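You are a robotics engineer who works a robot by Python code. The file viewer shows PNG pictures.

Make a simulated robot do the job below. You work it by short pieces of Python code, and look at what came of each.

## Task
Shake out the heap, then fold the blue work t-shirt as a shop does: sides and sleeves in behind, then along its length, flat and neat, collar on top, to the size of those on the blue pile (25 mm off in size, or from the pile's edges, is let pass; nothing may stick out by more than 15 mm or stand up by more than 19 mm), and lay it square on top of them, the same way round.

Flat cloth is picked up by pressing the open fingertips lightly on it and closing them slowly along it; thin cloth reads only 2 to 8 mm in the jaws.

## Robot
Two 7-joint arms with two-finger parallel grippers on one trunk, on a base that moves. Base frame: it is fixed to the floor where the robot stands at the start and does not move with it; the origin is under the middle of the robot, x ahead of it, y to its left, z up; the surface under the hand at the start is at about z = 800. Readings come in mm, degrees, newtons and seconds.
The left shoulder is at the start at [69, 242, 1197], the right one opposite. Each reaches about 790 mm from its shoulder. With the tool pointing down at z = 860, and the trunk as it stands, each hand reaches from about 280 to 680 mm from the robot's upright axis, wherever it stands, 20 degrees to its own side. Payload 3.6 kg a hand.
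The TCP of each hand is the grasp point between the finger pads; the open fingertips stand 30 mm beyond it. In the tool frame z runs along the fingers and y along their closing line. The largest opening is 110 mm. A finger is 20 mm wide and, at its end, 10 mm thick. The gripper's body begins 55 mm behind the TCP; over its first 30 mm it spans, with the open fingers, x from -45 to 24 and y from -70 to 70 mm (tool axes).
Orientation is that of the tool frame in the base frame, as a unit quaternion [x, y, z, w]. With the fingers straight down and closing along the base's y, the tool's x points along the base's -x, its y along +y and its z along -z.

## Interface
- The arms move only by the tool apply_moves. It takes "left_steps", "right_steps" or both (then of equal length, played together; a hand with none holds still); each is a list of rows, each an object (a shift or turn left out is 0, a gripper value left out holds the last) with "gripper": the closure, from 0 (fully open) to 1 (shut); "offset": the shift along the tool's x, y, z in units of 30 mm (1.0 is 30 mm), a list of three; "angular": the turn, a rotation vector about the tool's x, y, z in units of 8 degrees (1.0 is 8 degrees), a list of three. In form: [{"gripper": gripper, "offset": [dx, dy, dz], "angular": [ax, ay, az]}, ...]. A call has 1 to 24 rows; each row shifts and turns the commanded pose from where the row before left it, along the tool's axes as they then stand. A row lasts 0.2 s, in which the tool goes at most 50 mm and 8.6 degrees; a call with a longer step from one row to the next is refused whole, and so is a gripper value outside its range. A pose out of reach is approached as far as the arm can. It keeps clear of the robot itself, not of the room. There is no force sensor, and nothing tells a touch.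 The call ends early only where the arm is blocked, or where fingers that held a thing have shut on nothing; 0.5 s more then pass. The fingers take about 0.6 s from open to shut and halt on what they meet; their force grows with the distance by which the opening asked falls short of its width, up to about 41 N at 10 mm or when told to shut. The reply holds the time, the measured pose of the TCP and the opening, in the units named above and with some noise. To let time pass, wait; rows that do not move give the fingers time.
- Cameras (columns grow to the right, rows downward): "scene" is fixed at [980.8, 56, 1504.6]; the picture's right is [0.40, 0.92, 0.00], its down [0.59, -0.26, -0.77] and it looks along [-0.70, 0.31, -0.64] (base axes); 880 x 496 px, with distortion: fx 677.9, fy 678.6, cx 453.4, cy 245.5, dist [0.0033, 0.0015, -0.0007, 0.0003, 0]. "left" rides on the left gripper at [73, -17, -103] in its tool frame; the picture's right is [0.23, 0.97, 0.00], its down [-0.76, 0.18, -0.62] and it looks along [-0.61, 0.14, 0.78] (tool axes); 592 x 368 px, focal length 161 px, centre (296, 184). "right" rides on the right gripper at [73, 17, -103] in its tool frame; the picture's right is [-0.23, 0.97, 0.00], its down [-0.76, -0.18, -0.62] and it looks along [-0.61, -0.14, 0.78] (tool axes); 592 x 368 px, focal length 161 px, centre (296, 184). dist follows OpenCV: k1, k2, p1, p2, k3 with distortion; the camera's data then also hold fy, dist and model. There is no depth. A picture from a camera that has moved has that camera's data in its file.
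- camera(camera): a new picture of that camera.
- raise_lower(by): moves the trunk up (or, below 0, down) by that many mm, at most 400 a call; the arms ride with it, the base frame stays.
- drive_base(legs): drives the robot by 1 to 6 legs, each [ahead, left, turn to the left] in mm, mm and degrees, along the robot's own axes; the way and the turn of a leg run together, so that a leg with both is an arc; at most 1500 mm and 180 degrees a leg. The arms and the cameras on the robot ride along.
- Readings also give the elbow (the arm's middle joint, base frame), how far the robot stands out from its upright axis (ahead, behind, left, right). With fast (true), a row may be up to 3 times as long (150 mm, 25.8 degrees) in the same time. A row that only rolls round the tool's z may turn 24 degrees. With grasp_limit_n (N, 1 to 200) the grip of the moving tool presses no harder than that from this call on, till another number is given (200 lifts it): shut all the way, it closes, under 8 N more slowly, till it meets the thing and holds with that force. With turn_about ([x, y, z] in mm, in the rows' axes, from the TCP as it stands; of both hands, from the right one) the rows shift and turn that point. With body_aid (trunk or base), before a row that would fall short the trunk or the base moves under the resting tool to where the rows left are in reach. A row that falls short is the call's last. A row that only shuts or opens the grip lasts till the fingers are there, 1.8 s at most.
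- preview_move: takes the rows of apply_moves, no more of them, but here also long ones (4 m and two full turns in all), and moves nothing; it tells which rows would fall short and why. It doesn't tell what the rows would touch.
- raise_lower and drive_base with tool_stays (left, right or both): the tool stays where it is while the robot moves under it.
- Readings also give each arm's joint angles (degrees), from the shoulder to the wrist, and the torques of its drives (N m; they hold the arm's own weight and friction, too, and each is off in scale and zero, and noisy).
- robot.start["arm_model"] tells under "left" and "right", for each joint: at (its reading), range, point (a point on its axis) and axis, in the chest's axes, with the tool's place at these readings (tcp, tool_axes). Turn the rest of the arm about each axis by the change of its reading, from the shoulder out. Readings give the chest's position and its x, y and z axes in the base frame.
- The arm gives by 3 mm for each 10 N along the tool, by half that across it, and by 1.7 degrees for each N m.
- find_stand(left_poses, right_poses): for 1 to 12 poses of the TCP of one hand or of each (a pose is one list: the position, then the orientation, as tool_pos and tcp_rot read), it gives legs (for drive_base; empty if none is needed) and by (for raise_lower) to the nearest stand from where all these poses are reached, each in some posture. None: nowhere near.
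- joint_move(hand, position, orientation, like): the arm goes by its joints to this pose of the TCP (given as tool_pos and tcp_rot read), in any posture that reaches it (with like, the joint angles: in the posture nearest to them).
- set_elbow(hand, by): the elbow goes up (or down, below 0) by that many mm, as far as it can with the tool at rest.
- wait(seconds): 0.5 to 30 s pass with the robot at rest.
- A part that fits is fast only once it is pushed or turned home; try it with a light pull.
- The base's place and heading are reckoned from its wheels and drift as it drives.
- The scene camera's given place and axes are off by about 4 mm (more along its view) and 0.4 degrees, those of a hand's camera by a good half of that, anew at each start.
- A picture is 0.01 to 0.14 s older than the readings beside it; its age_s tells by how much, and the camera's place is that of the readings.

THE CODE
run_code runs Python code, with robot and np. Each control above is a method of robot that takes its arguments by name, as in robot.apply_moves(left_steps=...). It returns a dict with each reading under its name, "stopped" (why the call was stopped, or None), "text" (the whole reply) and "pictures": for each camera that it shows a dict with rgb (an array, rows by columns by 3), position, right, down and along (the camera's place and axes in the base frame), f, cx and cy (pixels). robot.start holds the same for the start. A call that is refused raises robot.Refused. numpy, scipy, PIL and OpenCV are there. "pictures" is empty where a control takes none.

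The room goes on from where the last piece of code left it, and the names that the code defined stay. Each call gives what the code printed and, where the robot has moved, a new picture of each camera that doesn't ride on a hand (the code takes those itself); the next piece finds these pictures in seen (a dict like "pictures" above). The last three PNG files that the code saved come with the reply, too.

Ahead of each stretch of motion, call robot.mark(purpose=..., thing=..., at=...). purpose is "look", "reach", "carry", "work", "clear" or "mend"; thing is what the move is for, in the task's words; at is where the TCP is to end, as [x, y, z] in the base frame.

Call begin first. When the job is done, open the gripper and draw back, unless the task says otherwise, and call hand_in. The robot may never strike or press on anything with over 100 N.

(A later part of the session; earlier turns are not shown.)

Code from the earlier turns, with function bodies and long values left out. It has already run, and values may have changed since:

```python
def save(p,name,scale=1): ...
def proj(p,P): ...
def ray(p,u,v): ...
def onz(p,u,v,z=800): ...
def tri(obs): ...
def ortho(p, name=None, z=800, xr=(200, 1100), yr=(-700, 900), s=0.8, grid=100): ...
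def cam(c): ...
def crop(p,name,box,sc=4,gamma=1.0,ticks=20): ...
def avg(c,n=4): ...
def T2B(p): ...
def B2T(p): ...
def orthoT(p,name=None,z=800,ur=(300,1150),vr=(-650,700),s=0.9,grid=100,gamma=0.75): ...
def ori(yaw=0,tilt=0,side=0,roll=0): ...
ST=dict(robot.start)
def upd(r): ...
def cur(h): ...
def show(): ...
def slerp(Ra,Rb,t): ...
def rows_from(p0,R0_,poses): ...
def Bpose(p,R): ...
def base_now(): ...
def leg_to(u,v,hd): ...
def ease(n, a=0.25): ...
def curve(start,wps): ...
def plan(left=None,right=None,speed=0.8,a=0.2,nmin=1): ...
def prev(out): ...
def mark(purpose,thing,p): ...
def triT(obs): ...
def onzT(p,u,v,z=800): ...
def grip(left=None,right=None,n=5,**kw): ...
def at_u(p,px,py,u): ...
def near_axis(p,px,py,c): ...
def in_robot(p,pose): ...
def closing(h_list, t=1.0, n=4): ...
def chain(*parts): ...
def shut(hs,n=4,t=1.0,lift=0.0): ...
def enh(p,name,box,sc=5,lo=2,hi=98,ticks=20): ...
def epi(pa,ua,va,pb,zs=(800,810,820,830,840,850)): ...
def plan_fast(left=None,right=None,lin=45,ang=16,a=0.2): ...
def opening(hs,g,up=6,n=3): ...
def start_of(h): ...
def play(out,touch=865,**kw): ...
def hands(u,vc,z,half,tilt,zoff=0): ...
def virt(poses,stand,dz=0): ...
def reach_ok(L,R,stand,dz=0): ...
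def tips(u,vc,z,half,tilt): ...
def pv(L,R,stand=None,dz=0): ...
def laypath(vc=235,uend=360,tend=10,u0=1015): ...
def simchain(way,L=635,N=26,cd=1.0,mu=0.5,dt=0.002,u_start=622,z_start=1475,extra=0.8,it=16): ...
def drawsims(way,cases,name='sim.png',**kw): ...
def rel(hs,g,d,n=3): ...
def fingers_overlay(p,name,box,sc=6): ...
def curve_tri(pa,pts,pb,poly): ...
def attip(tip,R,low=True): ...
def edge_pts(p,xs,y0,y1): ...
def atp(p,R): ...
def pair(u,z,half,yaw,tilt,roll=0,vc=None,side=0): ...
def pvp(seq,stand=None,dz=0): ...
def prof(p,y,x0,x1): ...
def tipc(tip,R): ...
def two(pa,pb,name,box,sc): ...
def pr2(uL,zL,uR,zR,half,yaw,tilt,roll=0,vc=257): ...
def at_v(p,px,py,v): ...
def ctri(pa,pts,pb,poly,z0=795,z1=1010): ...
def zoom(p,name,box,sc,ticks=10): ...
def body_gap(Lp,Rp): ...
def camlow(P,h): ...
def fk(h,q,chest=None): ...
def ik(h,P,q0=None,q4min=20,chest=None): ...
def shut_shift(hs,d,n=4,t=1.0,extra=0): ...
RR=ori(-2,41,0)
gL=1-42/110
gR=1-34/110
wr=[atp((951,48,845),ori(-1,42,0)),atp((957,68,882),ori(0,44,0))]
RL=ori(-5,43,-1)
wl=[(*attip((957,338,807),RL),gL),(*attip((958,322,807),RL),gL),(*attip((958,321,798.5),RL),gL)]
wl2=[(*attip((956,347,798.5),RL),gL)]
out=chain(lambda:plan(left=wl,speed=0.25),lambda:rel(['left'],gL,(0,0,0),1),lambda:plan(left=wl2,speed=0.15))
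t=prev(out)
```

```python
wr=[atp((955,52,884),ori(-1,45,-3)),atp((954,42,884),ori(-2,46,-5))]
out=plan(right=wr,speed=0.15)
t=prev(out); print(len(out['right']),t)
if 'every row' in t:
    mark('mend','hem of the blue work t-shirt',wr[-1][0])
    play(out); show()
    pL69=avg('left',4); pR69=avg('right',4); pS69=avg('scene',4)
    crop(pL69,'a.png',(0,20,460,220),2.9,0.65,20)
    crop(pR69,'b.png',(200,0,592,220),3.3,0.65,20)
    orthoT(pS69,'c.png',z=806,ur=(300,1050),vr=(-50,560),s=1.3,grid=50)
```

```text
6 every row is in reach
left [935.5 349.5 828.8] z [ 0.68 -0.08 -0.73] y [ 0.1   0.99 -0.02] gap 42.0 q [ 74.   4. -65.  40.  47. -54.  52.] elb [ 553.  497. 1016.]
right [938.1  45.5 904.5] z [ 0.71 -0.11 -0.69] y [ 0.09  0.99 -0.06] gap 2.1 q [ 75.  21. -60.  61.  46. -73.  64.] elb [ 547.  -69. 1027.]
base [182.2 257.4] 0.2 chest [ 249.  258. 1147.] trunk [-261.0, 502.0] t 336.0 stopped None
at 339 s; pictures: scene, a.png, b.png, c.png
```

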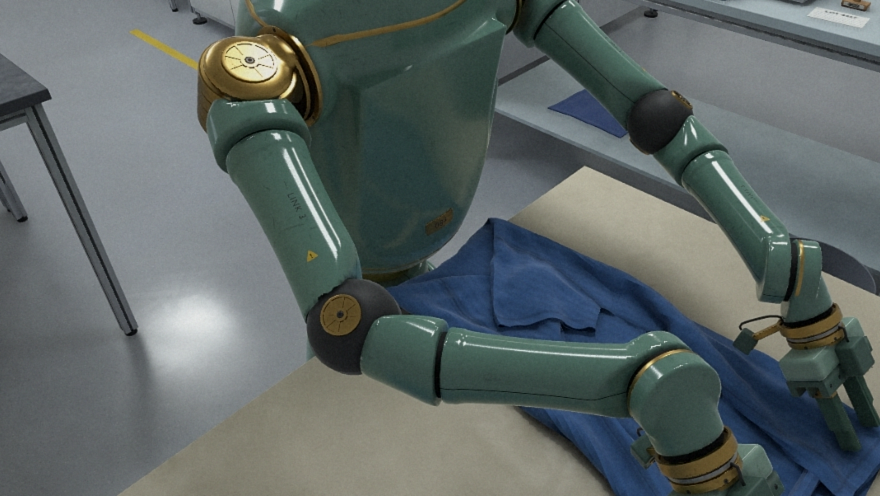

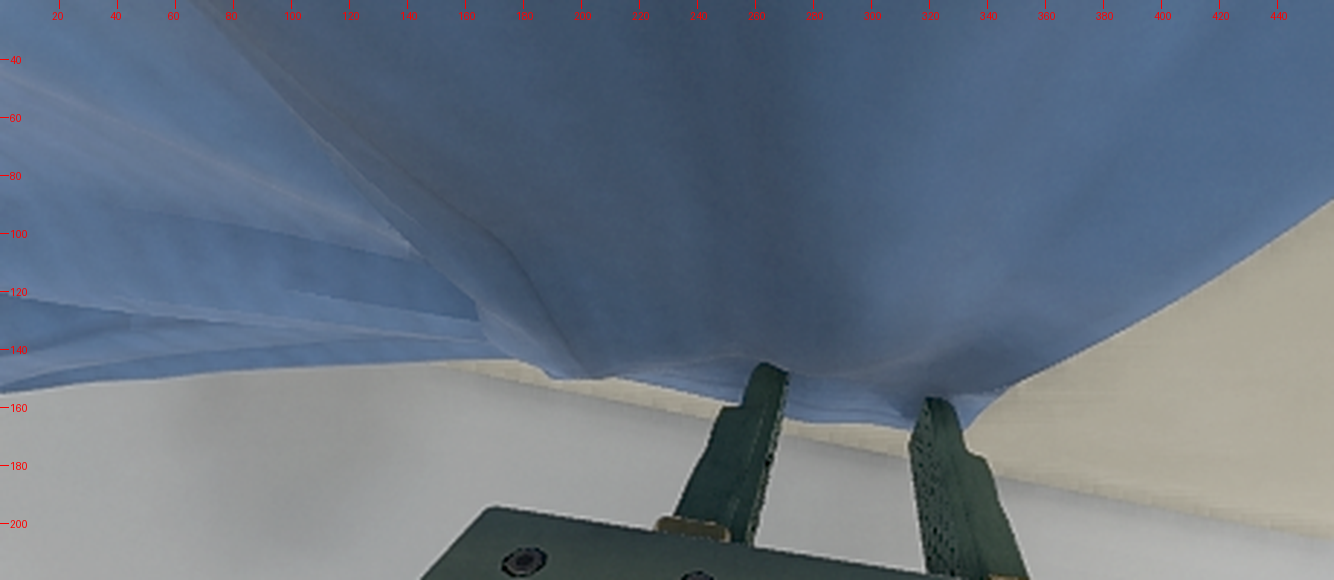

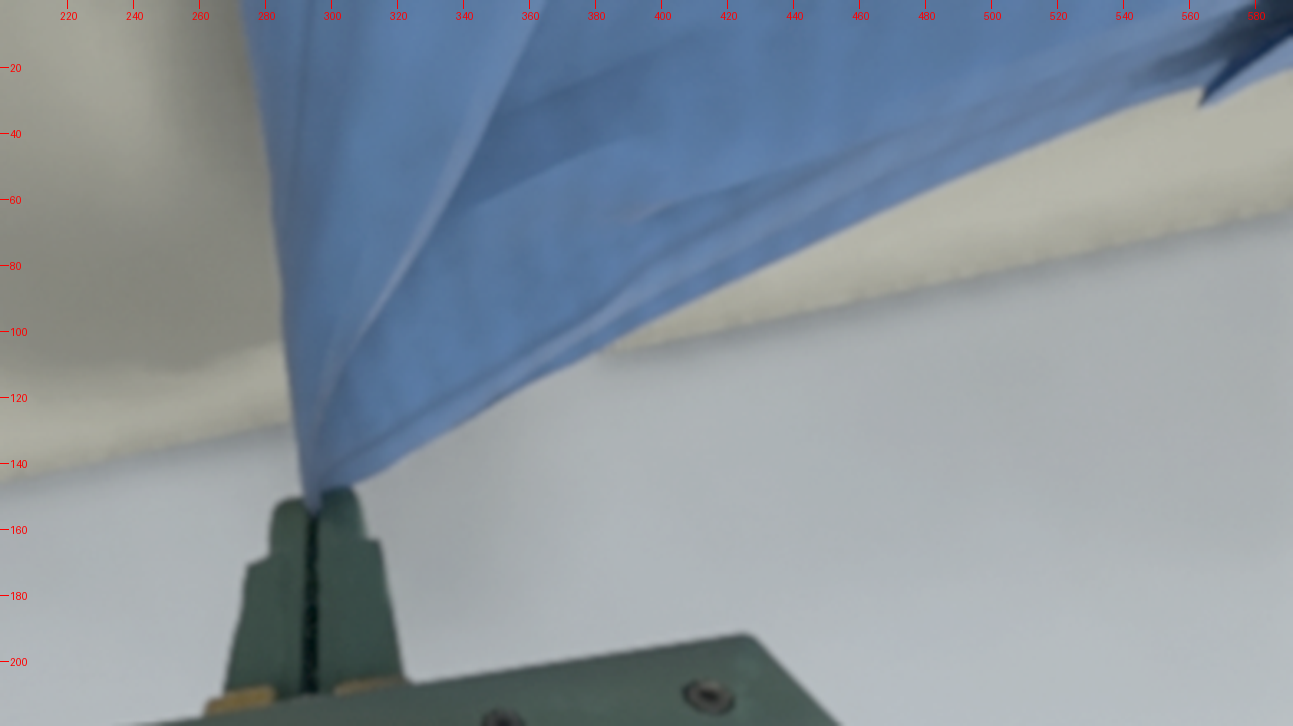

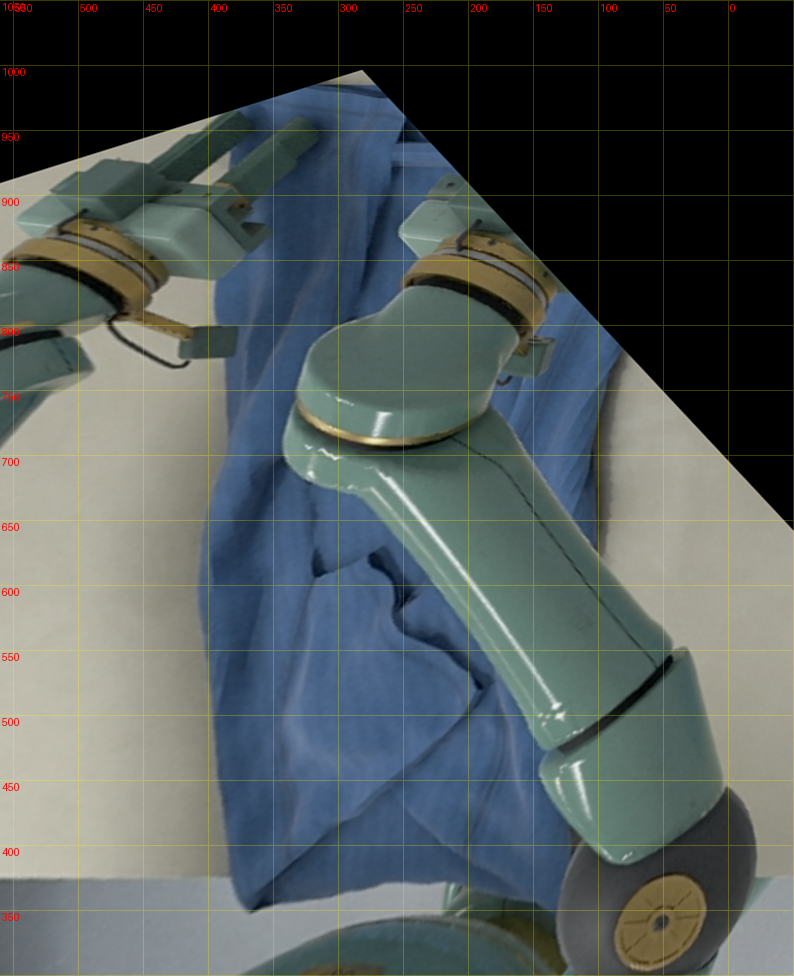

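```python
wr=[atp((964,85,893),ori(3,47,0)),atp((973,130,897),ori(8,49,2)),atp((979,172,884),ori(11,51,3)),atp((982,198,858),ori(13,52,3)),atp((979,196,824),ori(13,53,3))]
out=plan(right=wr,speed=0.3)
gp=[body_gap(cur('left'),a[:2])[0] for a in out['right']]; print(min(gp),camlow(wr[-1],'right'))
t=prev(out); print(len(out['right']),t)
if 'every row' in t and min(gp)>20:
    mark('work','right side of the blue work t-shirt',wr[-1][0])
    play(out); show()
    pL70=avg('left',4); pR70=avg('right',4); pS70=avg('scene',4)
    crop(pL70,'a.png',(0,20,460,220),2.9,0.65,20)
    crop(pR70,'b.png',(0,0,592,220),2.3,0.65,20)
    orthoT(pS70,'c.png',z=806,ur=(300,1050),vr=(-50,560),s=1.3,grid=50)
```

```text
32.0 ([836.0, 174.0, 846.0], 854)
15 every row is in reach
left [935.6 349.5 828.7] z [ 0.68 -0.08 -0.73] y [ 0.1   0.99 -0.02] gap 42.0 q [ 74.   4. -65.  40.  47. -54.  52.] elb [ 553.  495. 1017.]
right [962.7 190.8 842.4] z [ 0.76  0.23 -0.6 ] y [-0.26  0.96  0.03] gap 2.1 q [ 75.   1. -64.  31.  46. -34.  33.] elb [ 556.   39. 1021.]
base [182.2 257.4] 0.2 chest [ 249.  258. 1148.] trunk [-261.0, 502.0] t 345.2 stopped None
at 348 s; pictures: scene, a.png, b.png, c.png
```

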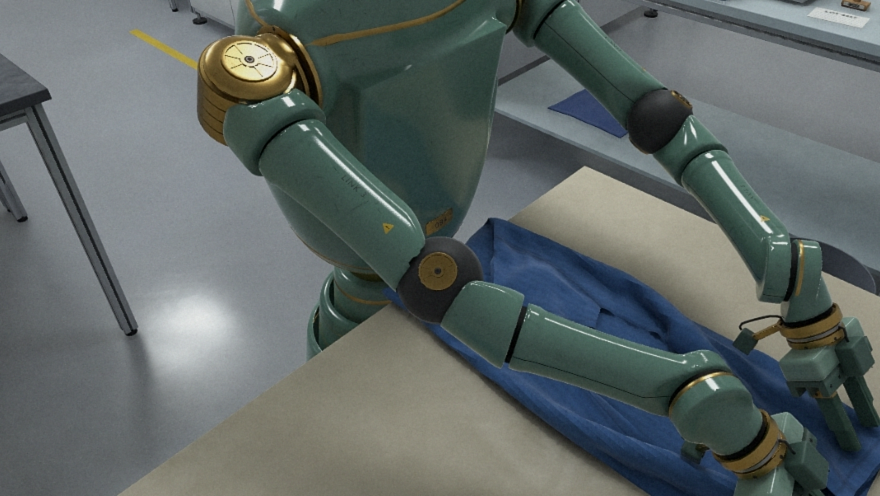

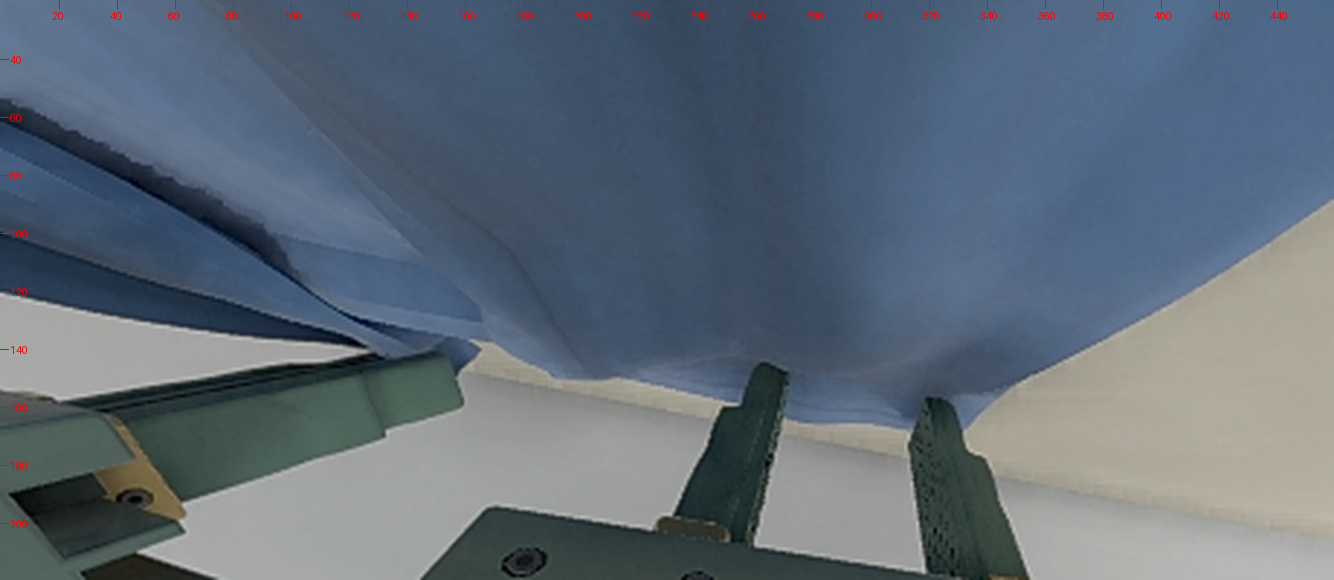

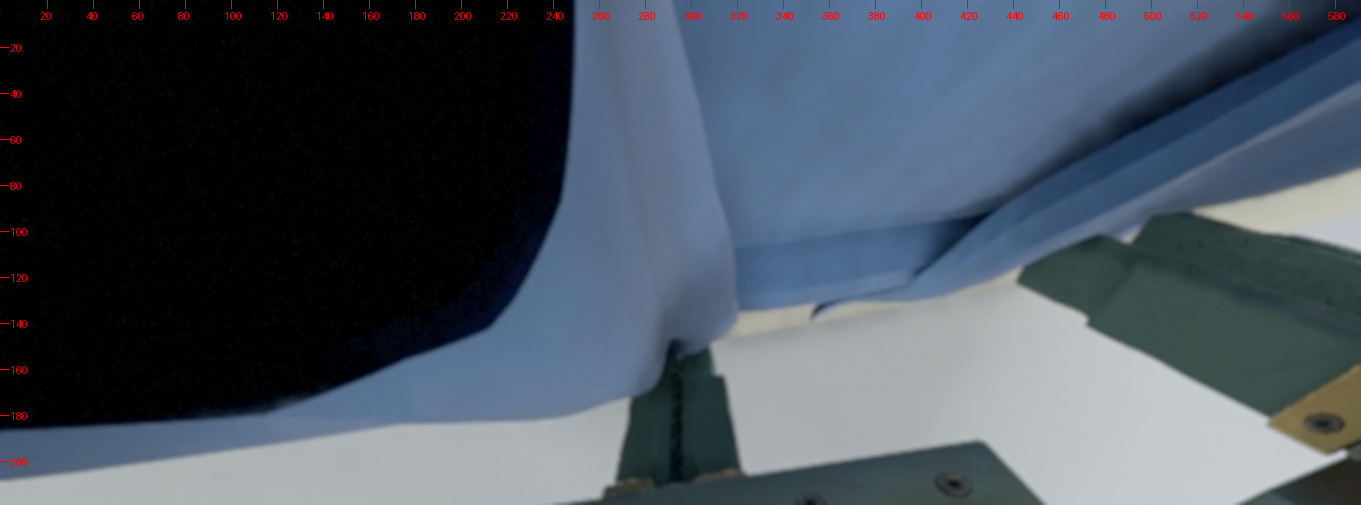

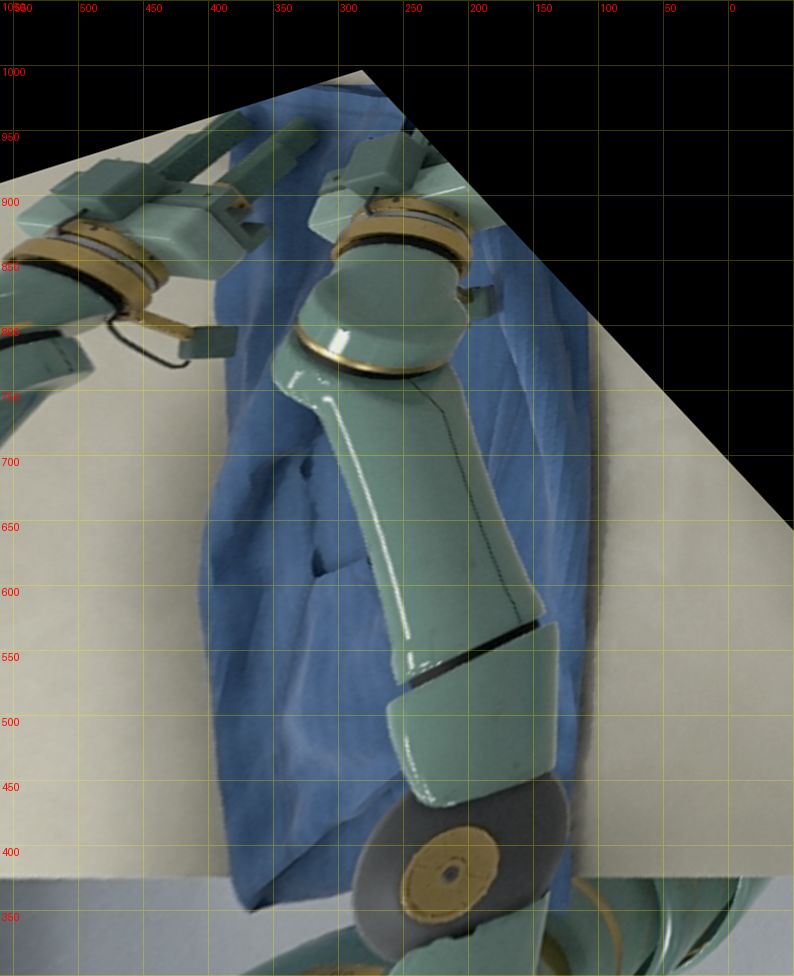

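```python
zoom(pS70,'a.png',(420,240,780,496),3.7,20)
crop(pL70,'b.png',(0,0,200,180),5.5,0.55,20)
```

```text
at 348 s; pictures: a.png, b.png
```

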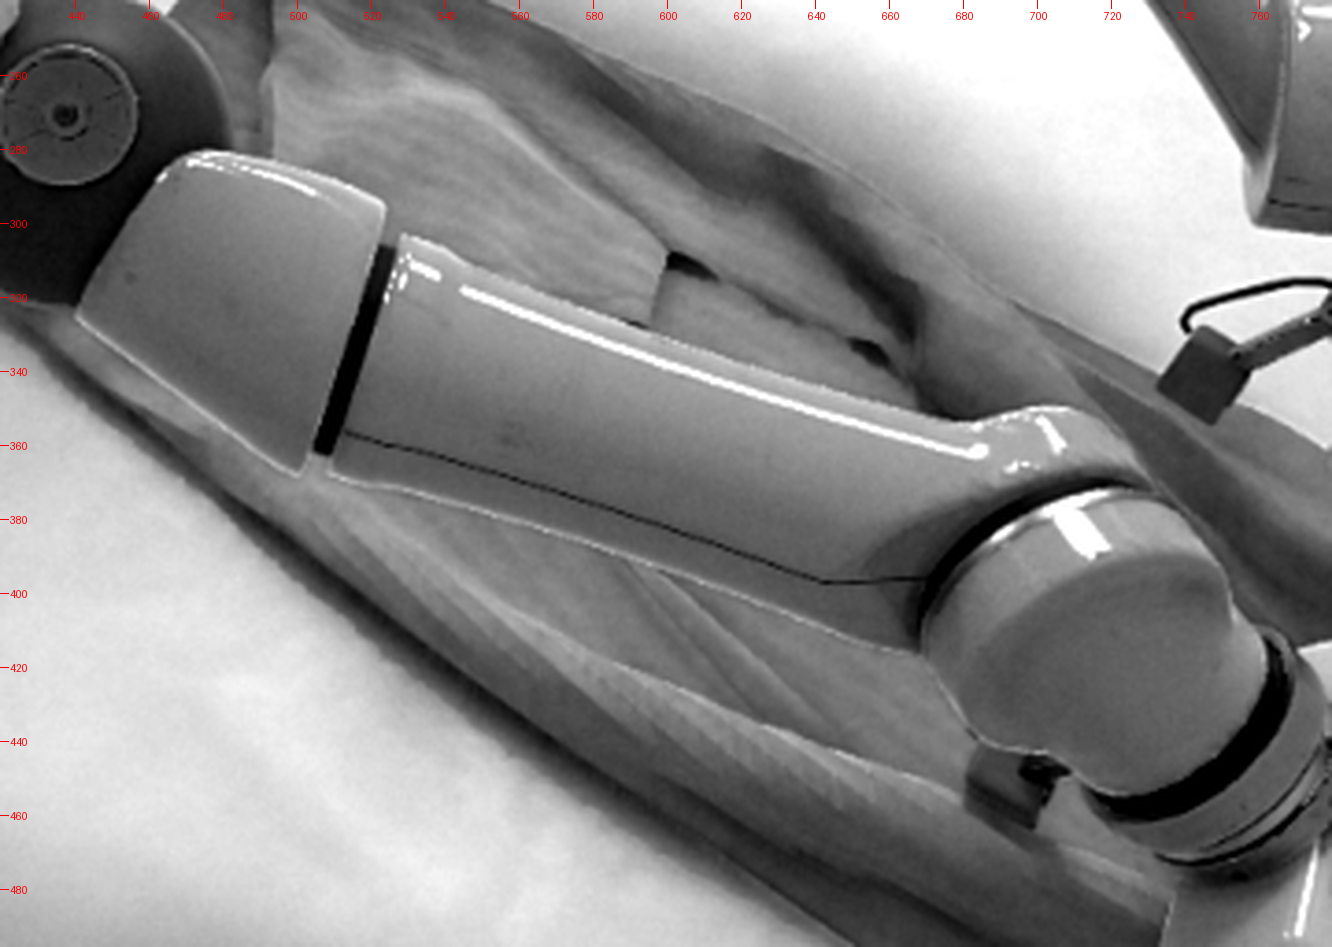

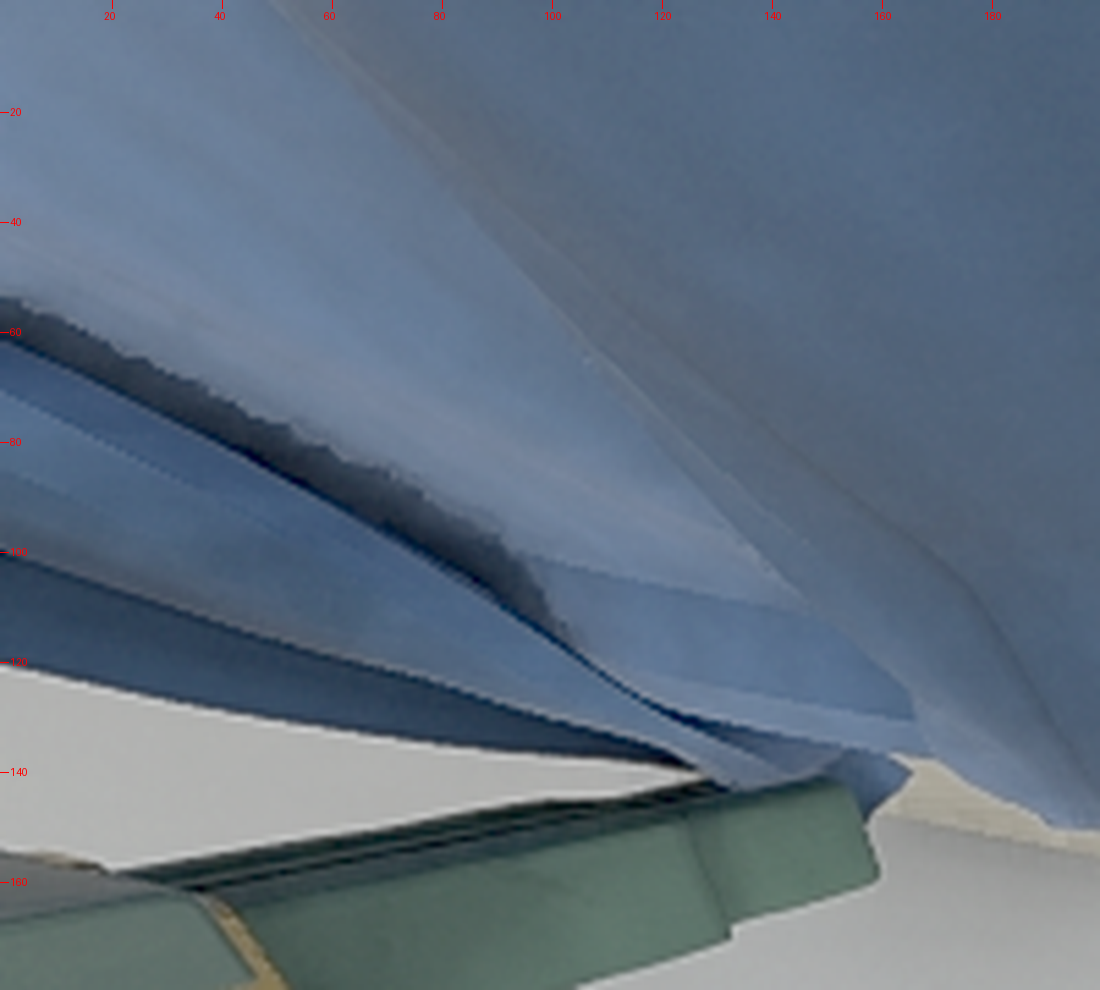

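```python
wr=[atp((990,185,870),ori(13,54,2)),atp((994,190,912),ori(13,55,2)),atp((998,225,905),ori(16,57,3)),atp((997,238,872),ori(17,58,3)),atp((992,222,846),ori(16,57,2)),atp((984,203,830),ori(14,54,2))]
out=plan(right=wr,speed=0.36)
gp=[body_gap(cur('left'),a[:2])[0] for a in out['right']]; print(min(gp),[camlow(w,'right')[0][2] for w in wr])
t=prev(out); print(len(out['right']),t)
```

```text
6.0 [890.0, 929.0, 917.0, 882.0, 858.0, 850.0]
12 every row is in reach
at 351 s; pictures: scene
```

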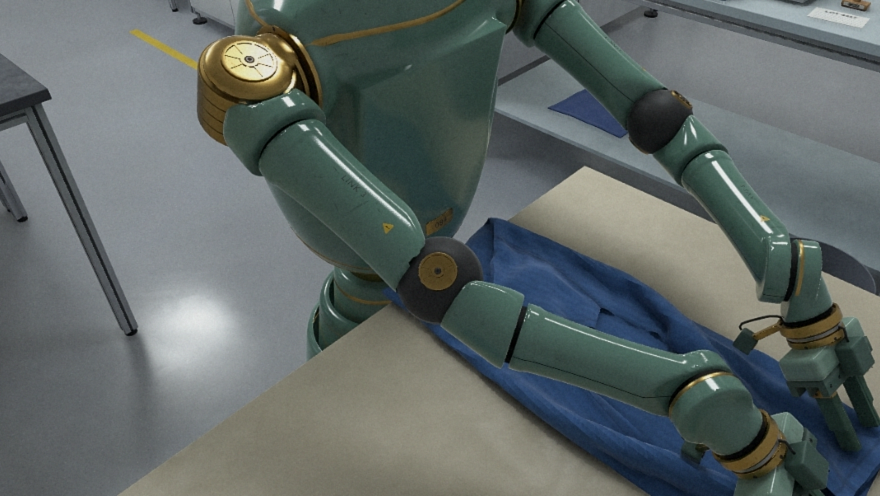

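```python
wr=[atp((990,184,870),ori(15,54,3)),atp((993,188,910),ori(17,55,4)),atp((996,218,903),ori(22,58,6)),atp((995,231,872),ori(23,60,6))]
out=plan(right=wr,speed=0.36)
gp=[body_gap(cur('left'),a[:2])[0] for a in out['right']]; print(min(gp),[camlow(w,'right')[0][2] for w in wr])
t=prev(out); print(len(out['right']),t)
if 'every row' in t and min(gp)>15:
    mark('work','right side of the blue work t-shirt',wr[-1][0])
    play(out); show()
    pL71=avg('left',4); pR71=avg('right',4); pS71=avg('scene',4)
    crop(pL71,'a.png',(0,0,460,220),2.9,0.65,20)
    crop(pR71,'b.png',(0,0,592,220),2.3,0.65,20)
    orthoT(pS71,'c.png',z=806,ur=(300,1050),vr=(-50,560),s=1.3,grid=50)
```

```text
25.0 [890.0, 927.0, 913.0, 877.0]
10 every row is in reach
left [935.6 349.5 828.8] z [ 0.68 -0.08 -0.73] y [ 0.1   0.99 -0.02] gap 42.0 q [ 74.   4. -65.  40.  47. -54.  52.] elb [ 553.  495. 1017.]
right [978.7 220.  888.4] z [ 0.75  0.43 -0.5 ] y [-0.47  0.88  0.06] gap 1.8 q [ 79.  -4. -53.  20.  76. -27. -15.] elb [ 563.   61. 1046.]
base [182.2 257.4] 0.2 chest [ 249.  258. 1148.] trunk [-261.0, 502.0] t 356.2 stopped None
at 359 s; pictures: scene, a.png, b.png, c.png
```

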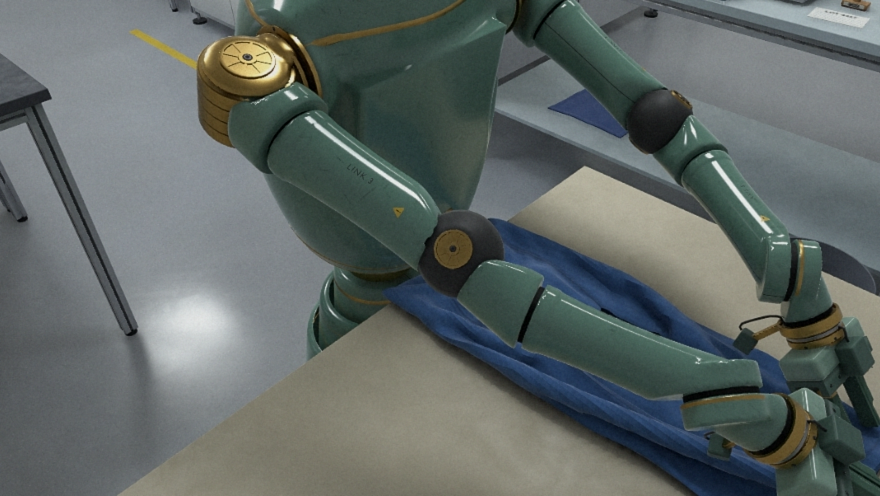

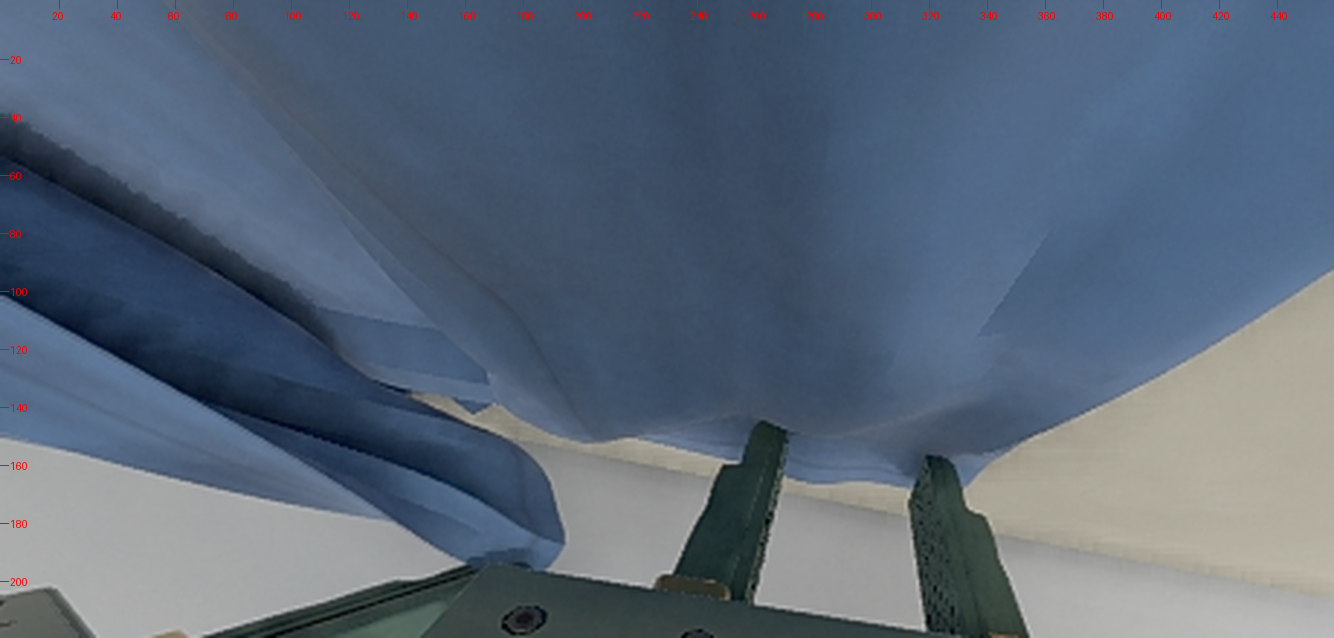

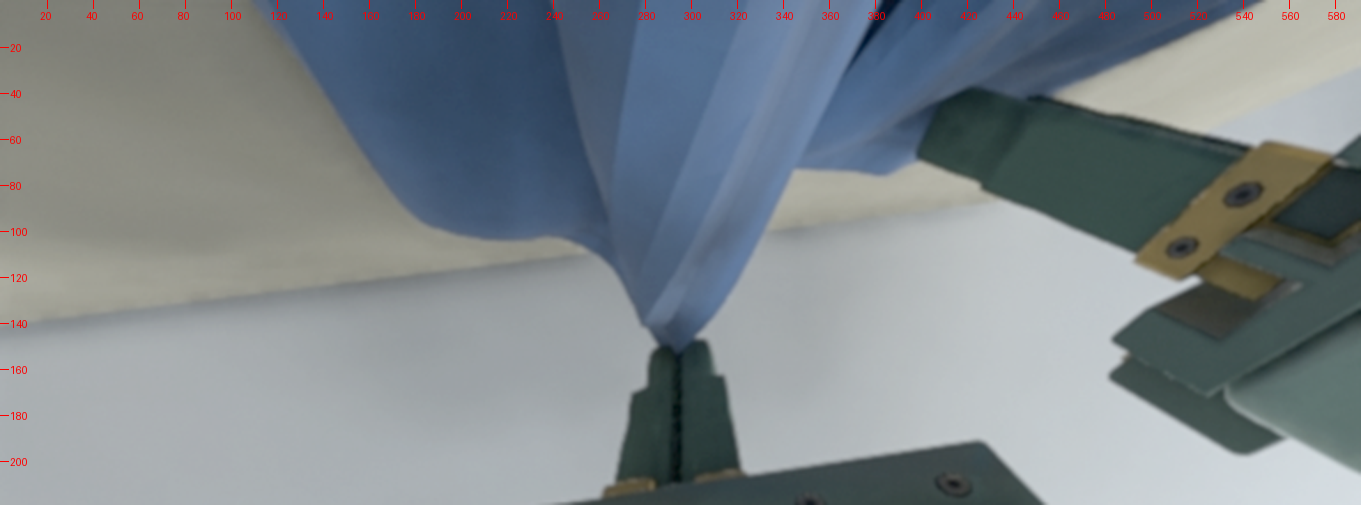

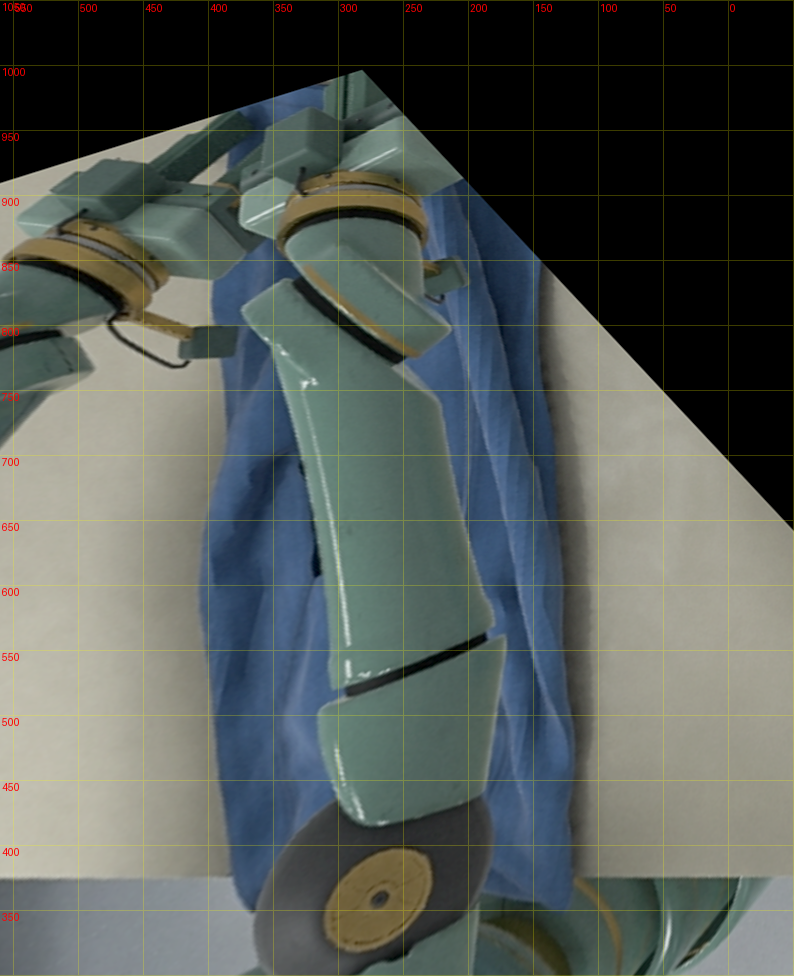

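```python
wr=[atp((991,221,848),ori(19,57,4)),atp((983,209,828),ori(15,53,3))]
w2=[atp((972,195,865),ori(12,48,2)),atp((940,160,900),ori(6,36,1))]
out=chain(lambda:plan(right=wr,speed=0.25),lambda:rel(['right'],0.8,(-1,0,5),3),lambda:plan(right=w2,speed=0.45))
gp=[body_gap(cur('left'),a[:2])[0] for a in out['right']]; print(min(gp))
t=prev(out); print(len(out['right']),t)
if 'every row' in t and min(gp)>15:
    mark('work','right side of the blue work t-shirt',wr[-1][0])
    play(out); show()
    pL72=avg('left',4); pR72=avg('right',4); pS72=avg('scene',4)
    crop(pL72,'a.png',(0,0,460,220),2.9,0.65,20)
    crop(pR72,'b.png',(160,0,592,200),3.1,0.65,20)
    orthoT(pS72,'c.png',z=806,ur=(300,1050),vr=(-50,560),s=1.3,grid=50)
```

```text
21.0
15 every row is in reach
left [935.6 349.5 828.7] z [ 0.68 -0.08 -0.73] y [ 0.1   0.99 -0.02] gap 42.0 q [ 74.   4. -65.  40.  47. -54.  52.] elb [ 553.  495. 1017.]
right [928.8 159.8 922.4] z [ 0.58  0.08 -0.81] y [-0.12  0.99  0.02] gap 22.0 q [ 82.   8. -61.  51.  63. -77.  54.] elb [ 570.   -3. 1057.]
base [182.2 257.4] 0.2 chest [ 249.  258. 1148.] trunk [-261.0, 502.0] t 362.6 stopped None
at 363 s; pictures: scene, a.png, b.png, c.png
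```

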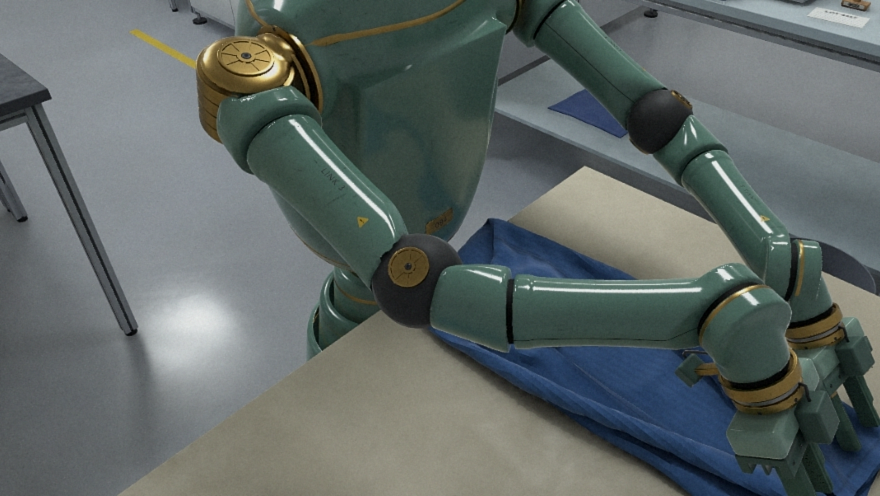

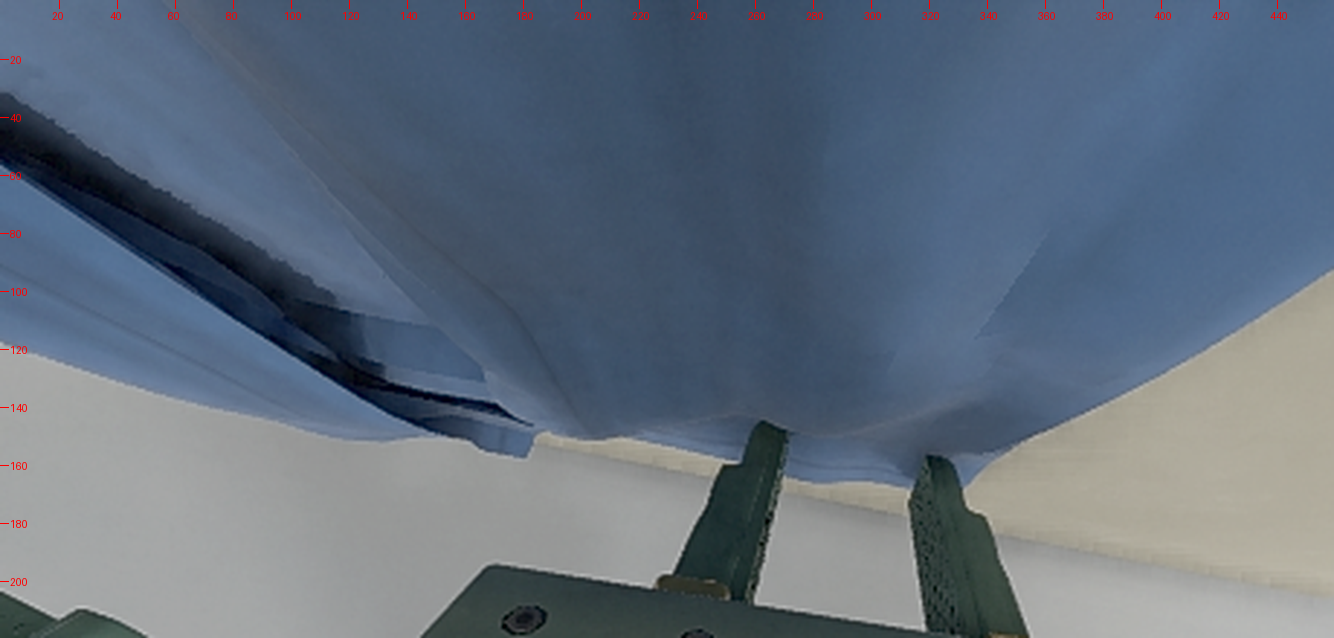

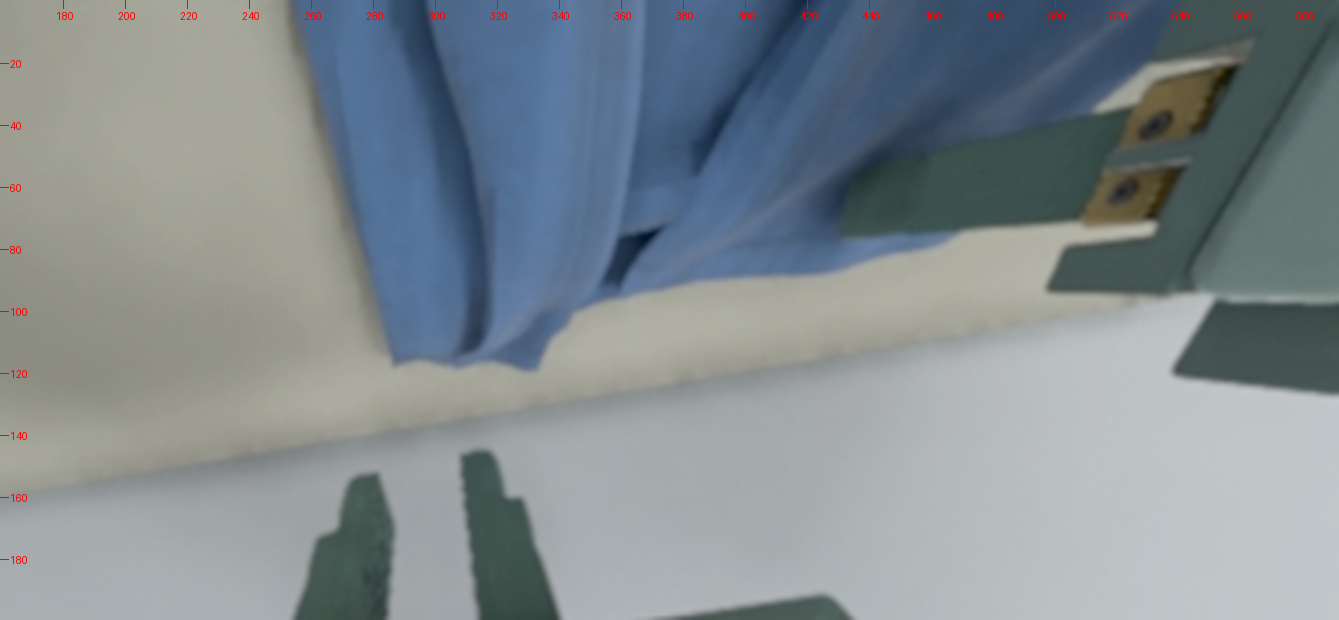

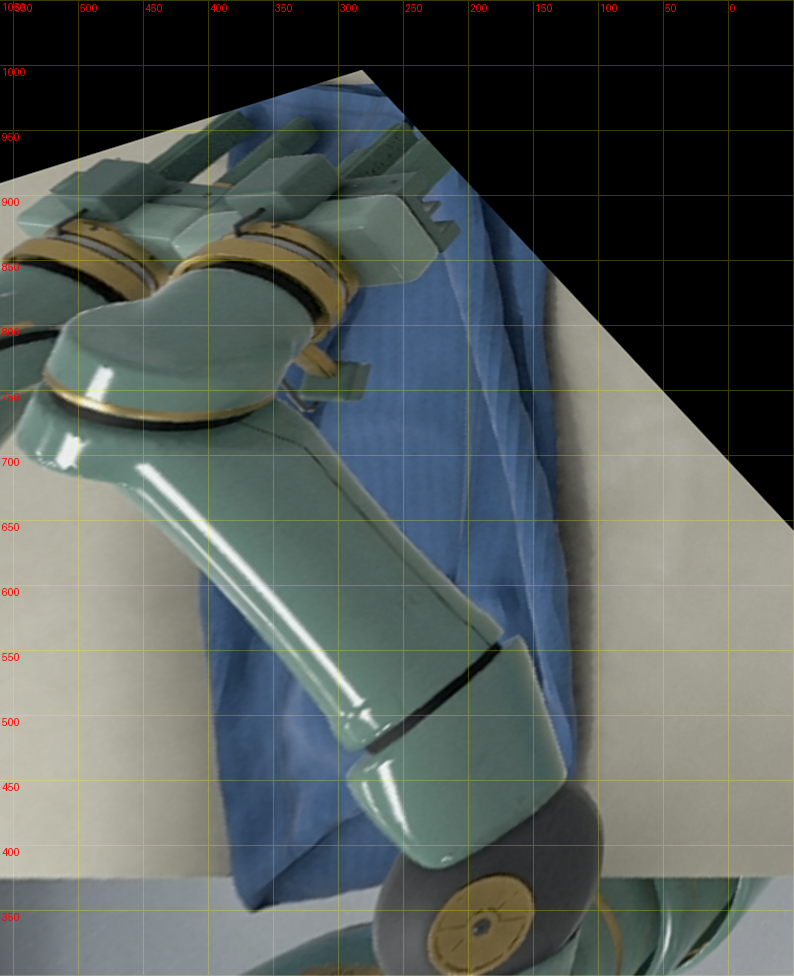

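```python
print('rim',[onzT(pR72,x,y,812).round()[:2].tolist() for x,y in[(286,116),(278,80),(266,40),(254,0)]])
print('corner',triT([(pL72,180,157),(pR72,333,118)]))
print('top',ctri(pL72,[(0,118),(40,132),(80,142),(120,151)],pR72,[(305,0),(318,40),(326,70),(328,100)],800,870))
print('edge',ctri(pL72,[(0,56),(50,88),(100,120),(140,145)],pR72,[(367,0),(364,40),(358,75),(345,100)],800,870))
print('scene edge',ctri(pR72,[(367,0),(364,30),(361,60)],pS72,[(660,440),(700,462),(740,484),(760,495)],800,870))
orthoT(pR72,'a.png',z=815,ur=(840,1060),vr=(50,420),s=3.4,grid=50)
zoom(pS72,'b.png',(420,320,800,496),3.5,20)
```

```text
rim [[994.0, 157.0], [939.0, 156.0], [901.0, 153.0], [877.0, 151.0]]
corner (array([997.3, 218.5, 821.3]), array([3.6, 3.6]))
top [([899.0, 190.0, 835.0], 2.9), ([909.0, 197.0, 836.0], 1.0), ([923.0, 202.0, 836.0], 2.1), ([947.0, 203.0, 832.0], 1.3)]
edge [([876.0, 219.0, 814.0], 22.8), ([885.0, 227.0, 820.0], 0.6), ([904.0, 231.0, 824.0], 0.8), ([929.0, 234.0, 828.0], 1.0)]
scene edge [([895.0, 236.0, 800.0], 27.8), ([910.0, 237.0, 808.0], 34.2), ([910.0, 226.0, 840.0], 44.5)]
at 363 s; pictures: a.png, b.png
```

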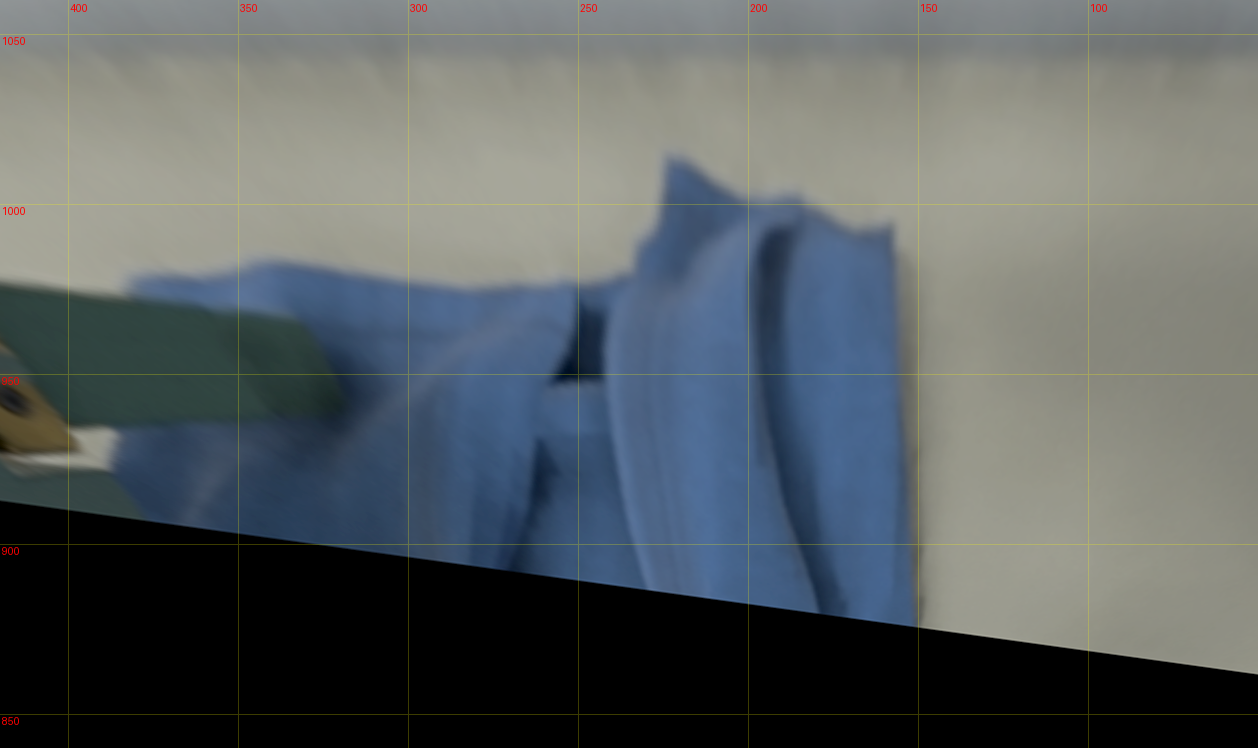

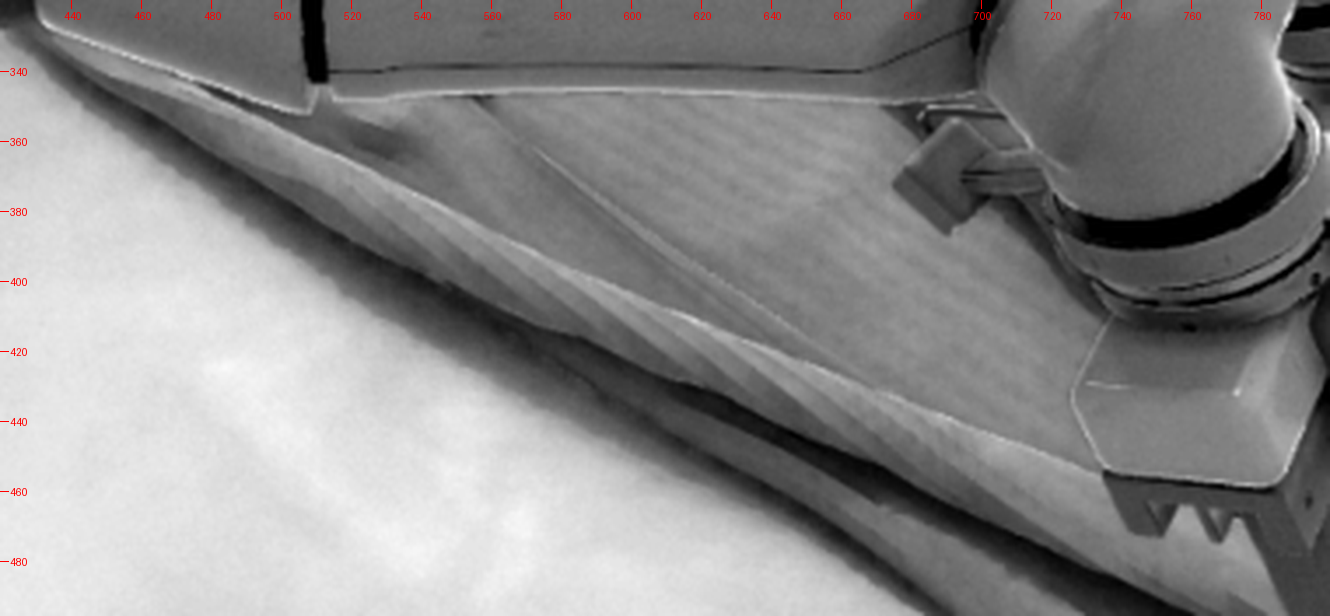

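```python
RR=ori(14,51,0); gR=1-32/110
wl=[(*attip((950,350,835),ori(-5,41,0)),gL),(*attip((860,375,895),ori(-2,25,0)),0.7),(*attip((770,385,915),ori(0,10,0)),0.7)]
wr=[(*attip((965,200,870),ori(11,45,0)),gR),(*attip((978,220,842),RR),gR),(*attip((979,220,813.5),RR),gR)]
oL=plan(left=wl,speed=0.7)['left']; oR=plan(right=wr,speed=0.35)['right']
oR=[start_of('right')]*3+oR; n=max(len(oL),len(oR)); oL+= [oL[-1]]*(n-len(oL)); oR+=[oR[-1]]*(n-len(oR))
out={'left':oL,'right':oR}
gp=[body_gap(a[:2],b[:2])[0] for a,b in zip(oL,oR)]; print(min(gp),camlow(wr[-1][:2],'right'))
t=prev(out); print(n,t)
if 'every row' in t and min(gp)>15:
    mark('mend','right hem corner of the blue work t-shirt',wr[-1][0])
    play(out); show()
    pL73=avg('left',4); pR73=avg('right',4); pS73=avg('scene',4)
    crop(pL73,'a.png',(40,0,460,240),3.1,0.65,20)
    crop(pR73,'b.png',(160,60,460,220),4.3,0.65,20)
```

```text
60.0 ([830.0, 200.0, 848.0], 856)
11 every row is in reach
left [764.7 386.1 946.6] z [ 0.18 -0.   -0.98] y [ 0.  1. -0.] gap 33.9 q [  80.   22.  -60.   86.  106. -129.   99.] elb [ 550.  597. 1050.]
right [956.2 214.1 840.5] z [ 0.75  0.18 -0.63] y [-0.24  0.97 -0.  ] gap 31.8 q [ 77.  -3. -69.  28.  45. -37.  40.] elb [ 557.   61. 1029.]
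base [182.2 257.4] 0.2 chest [ 249.  258. 1148.] trunk [-261.0, 502.0] t 365.5 stopped None
at 365 s; pictures: scene, a.png, b.png
```

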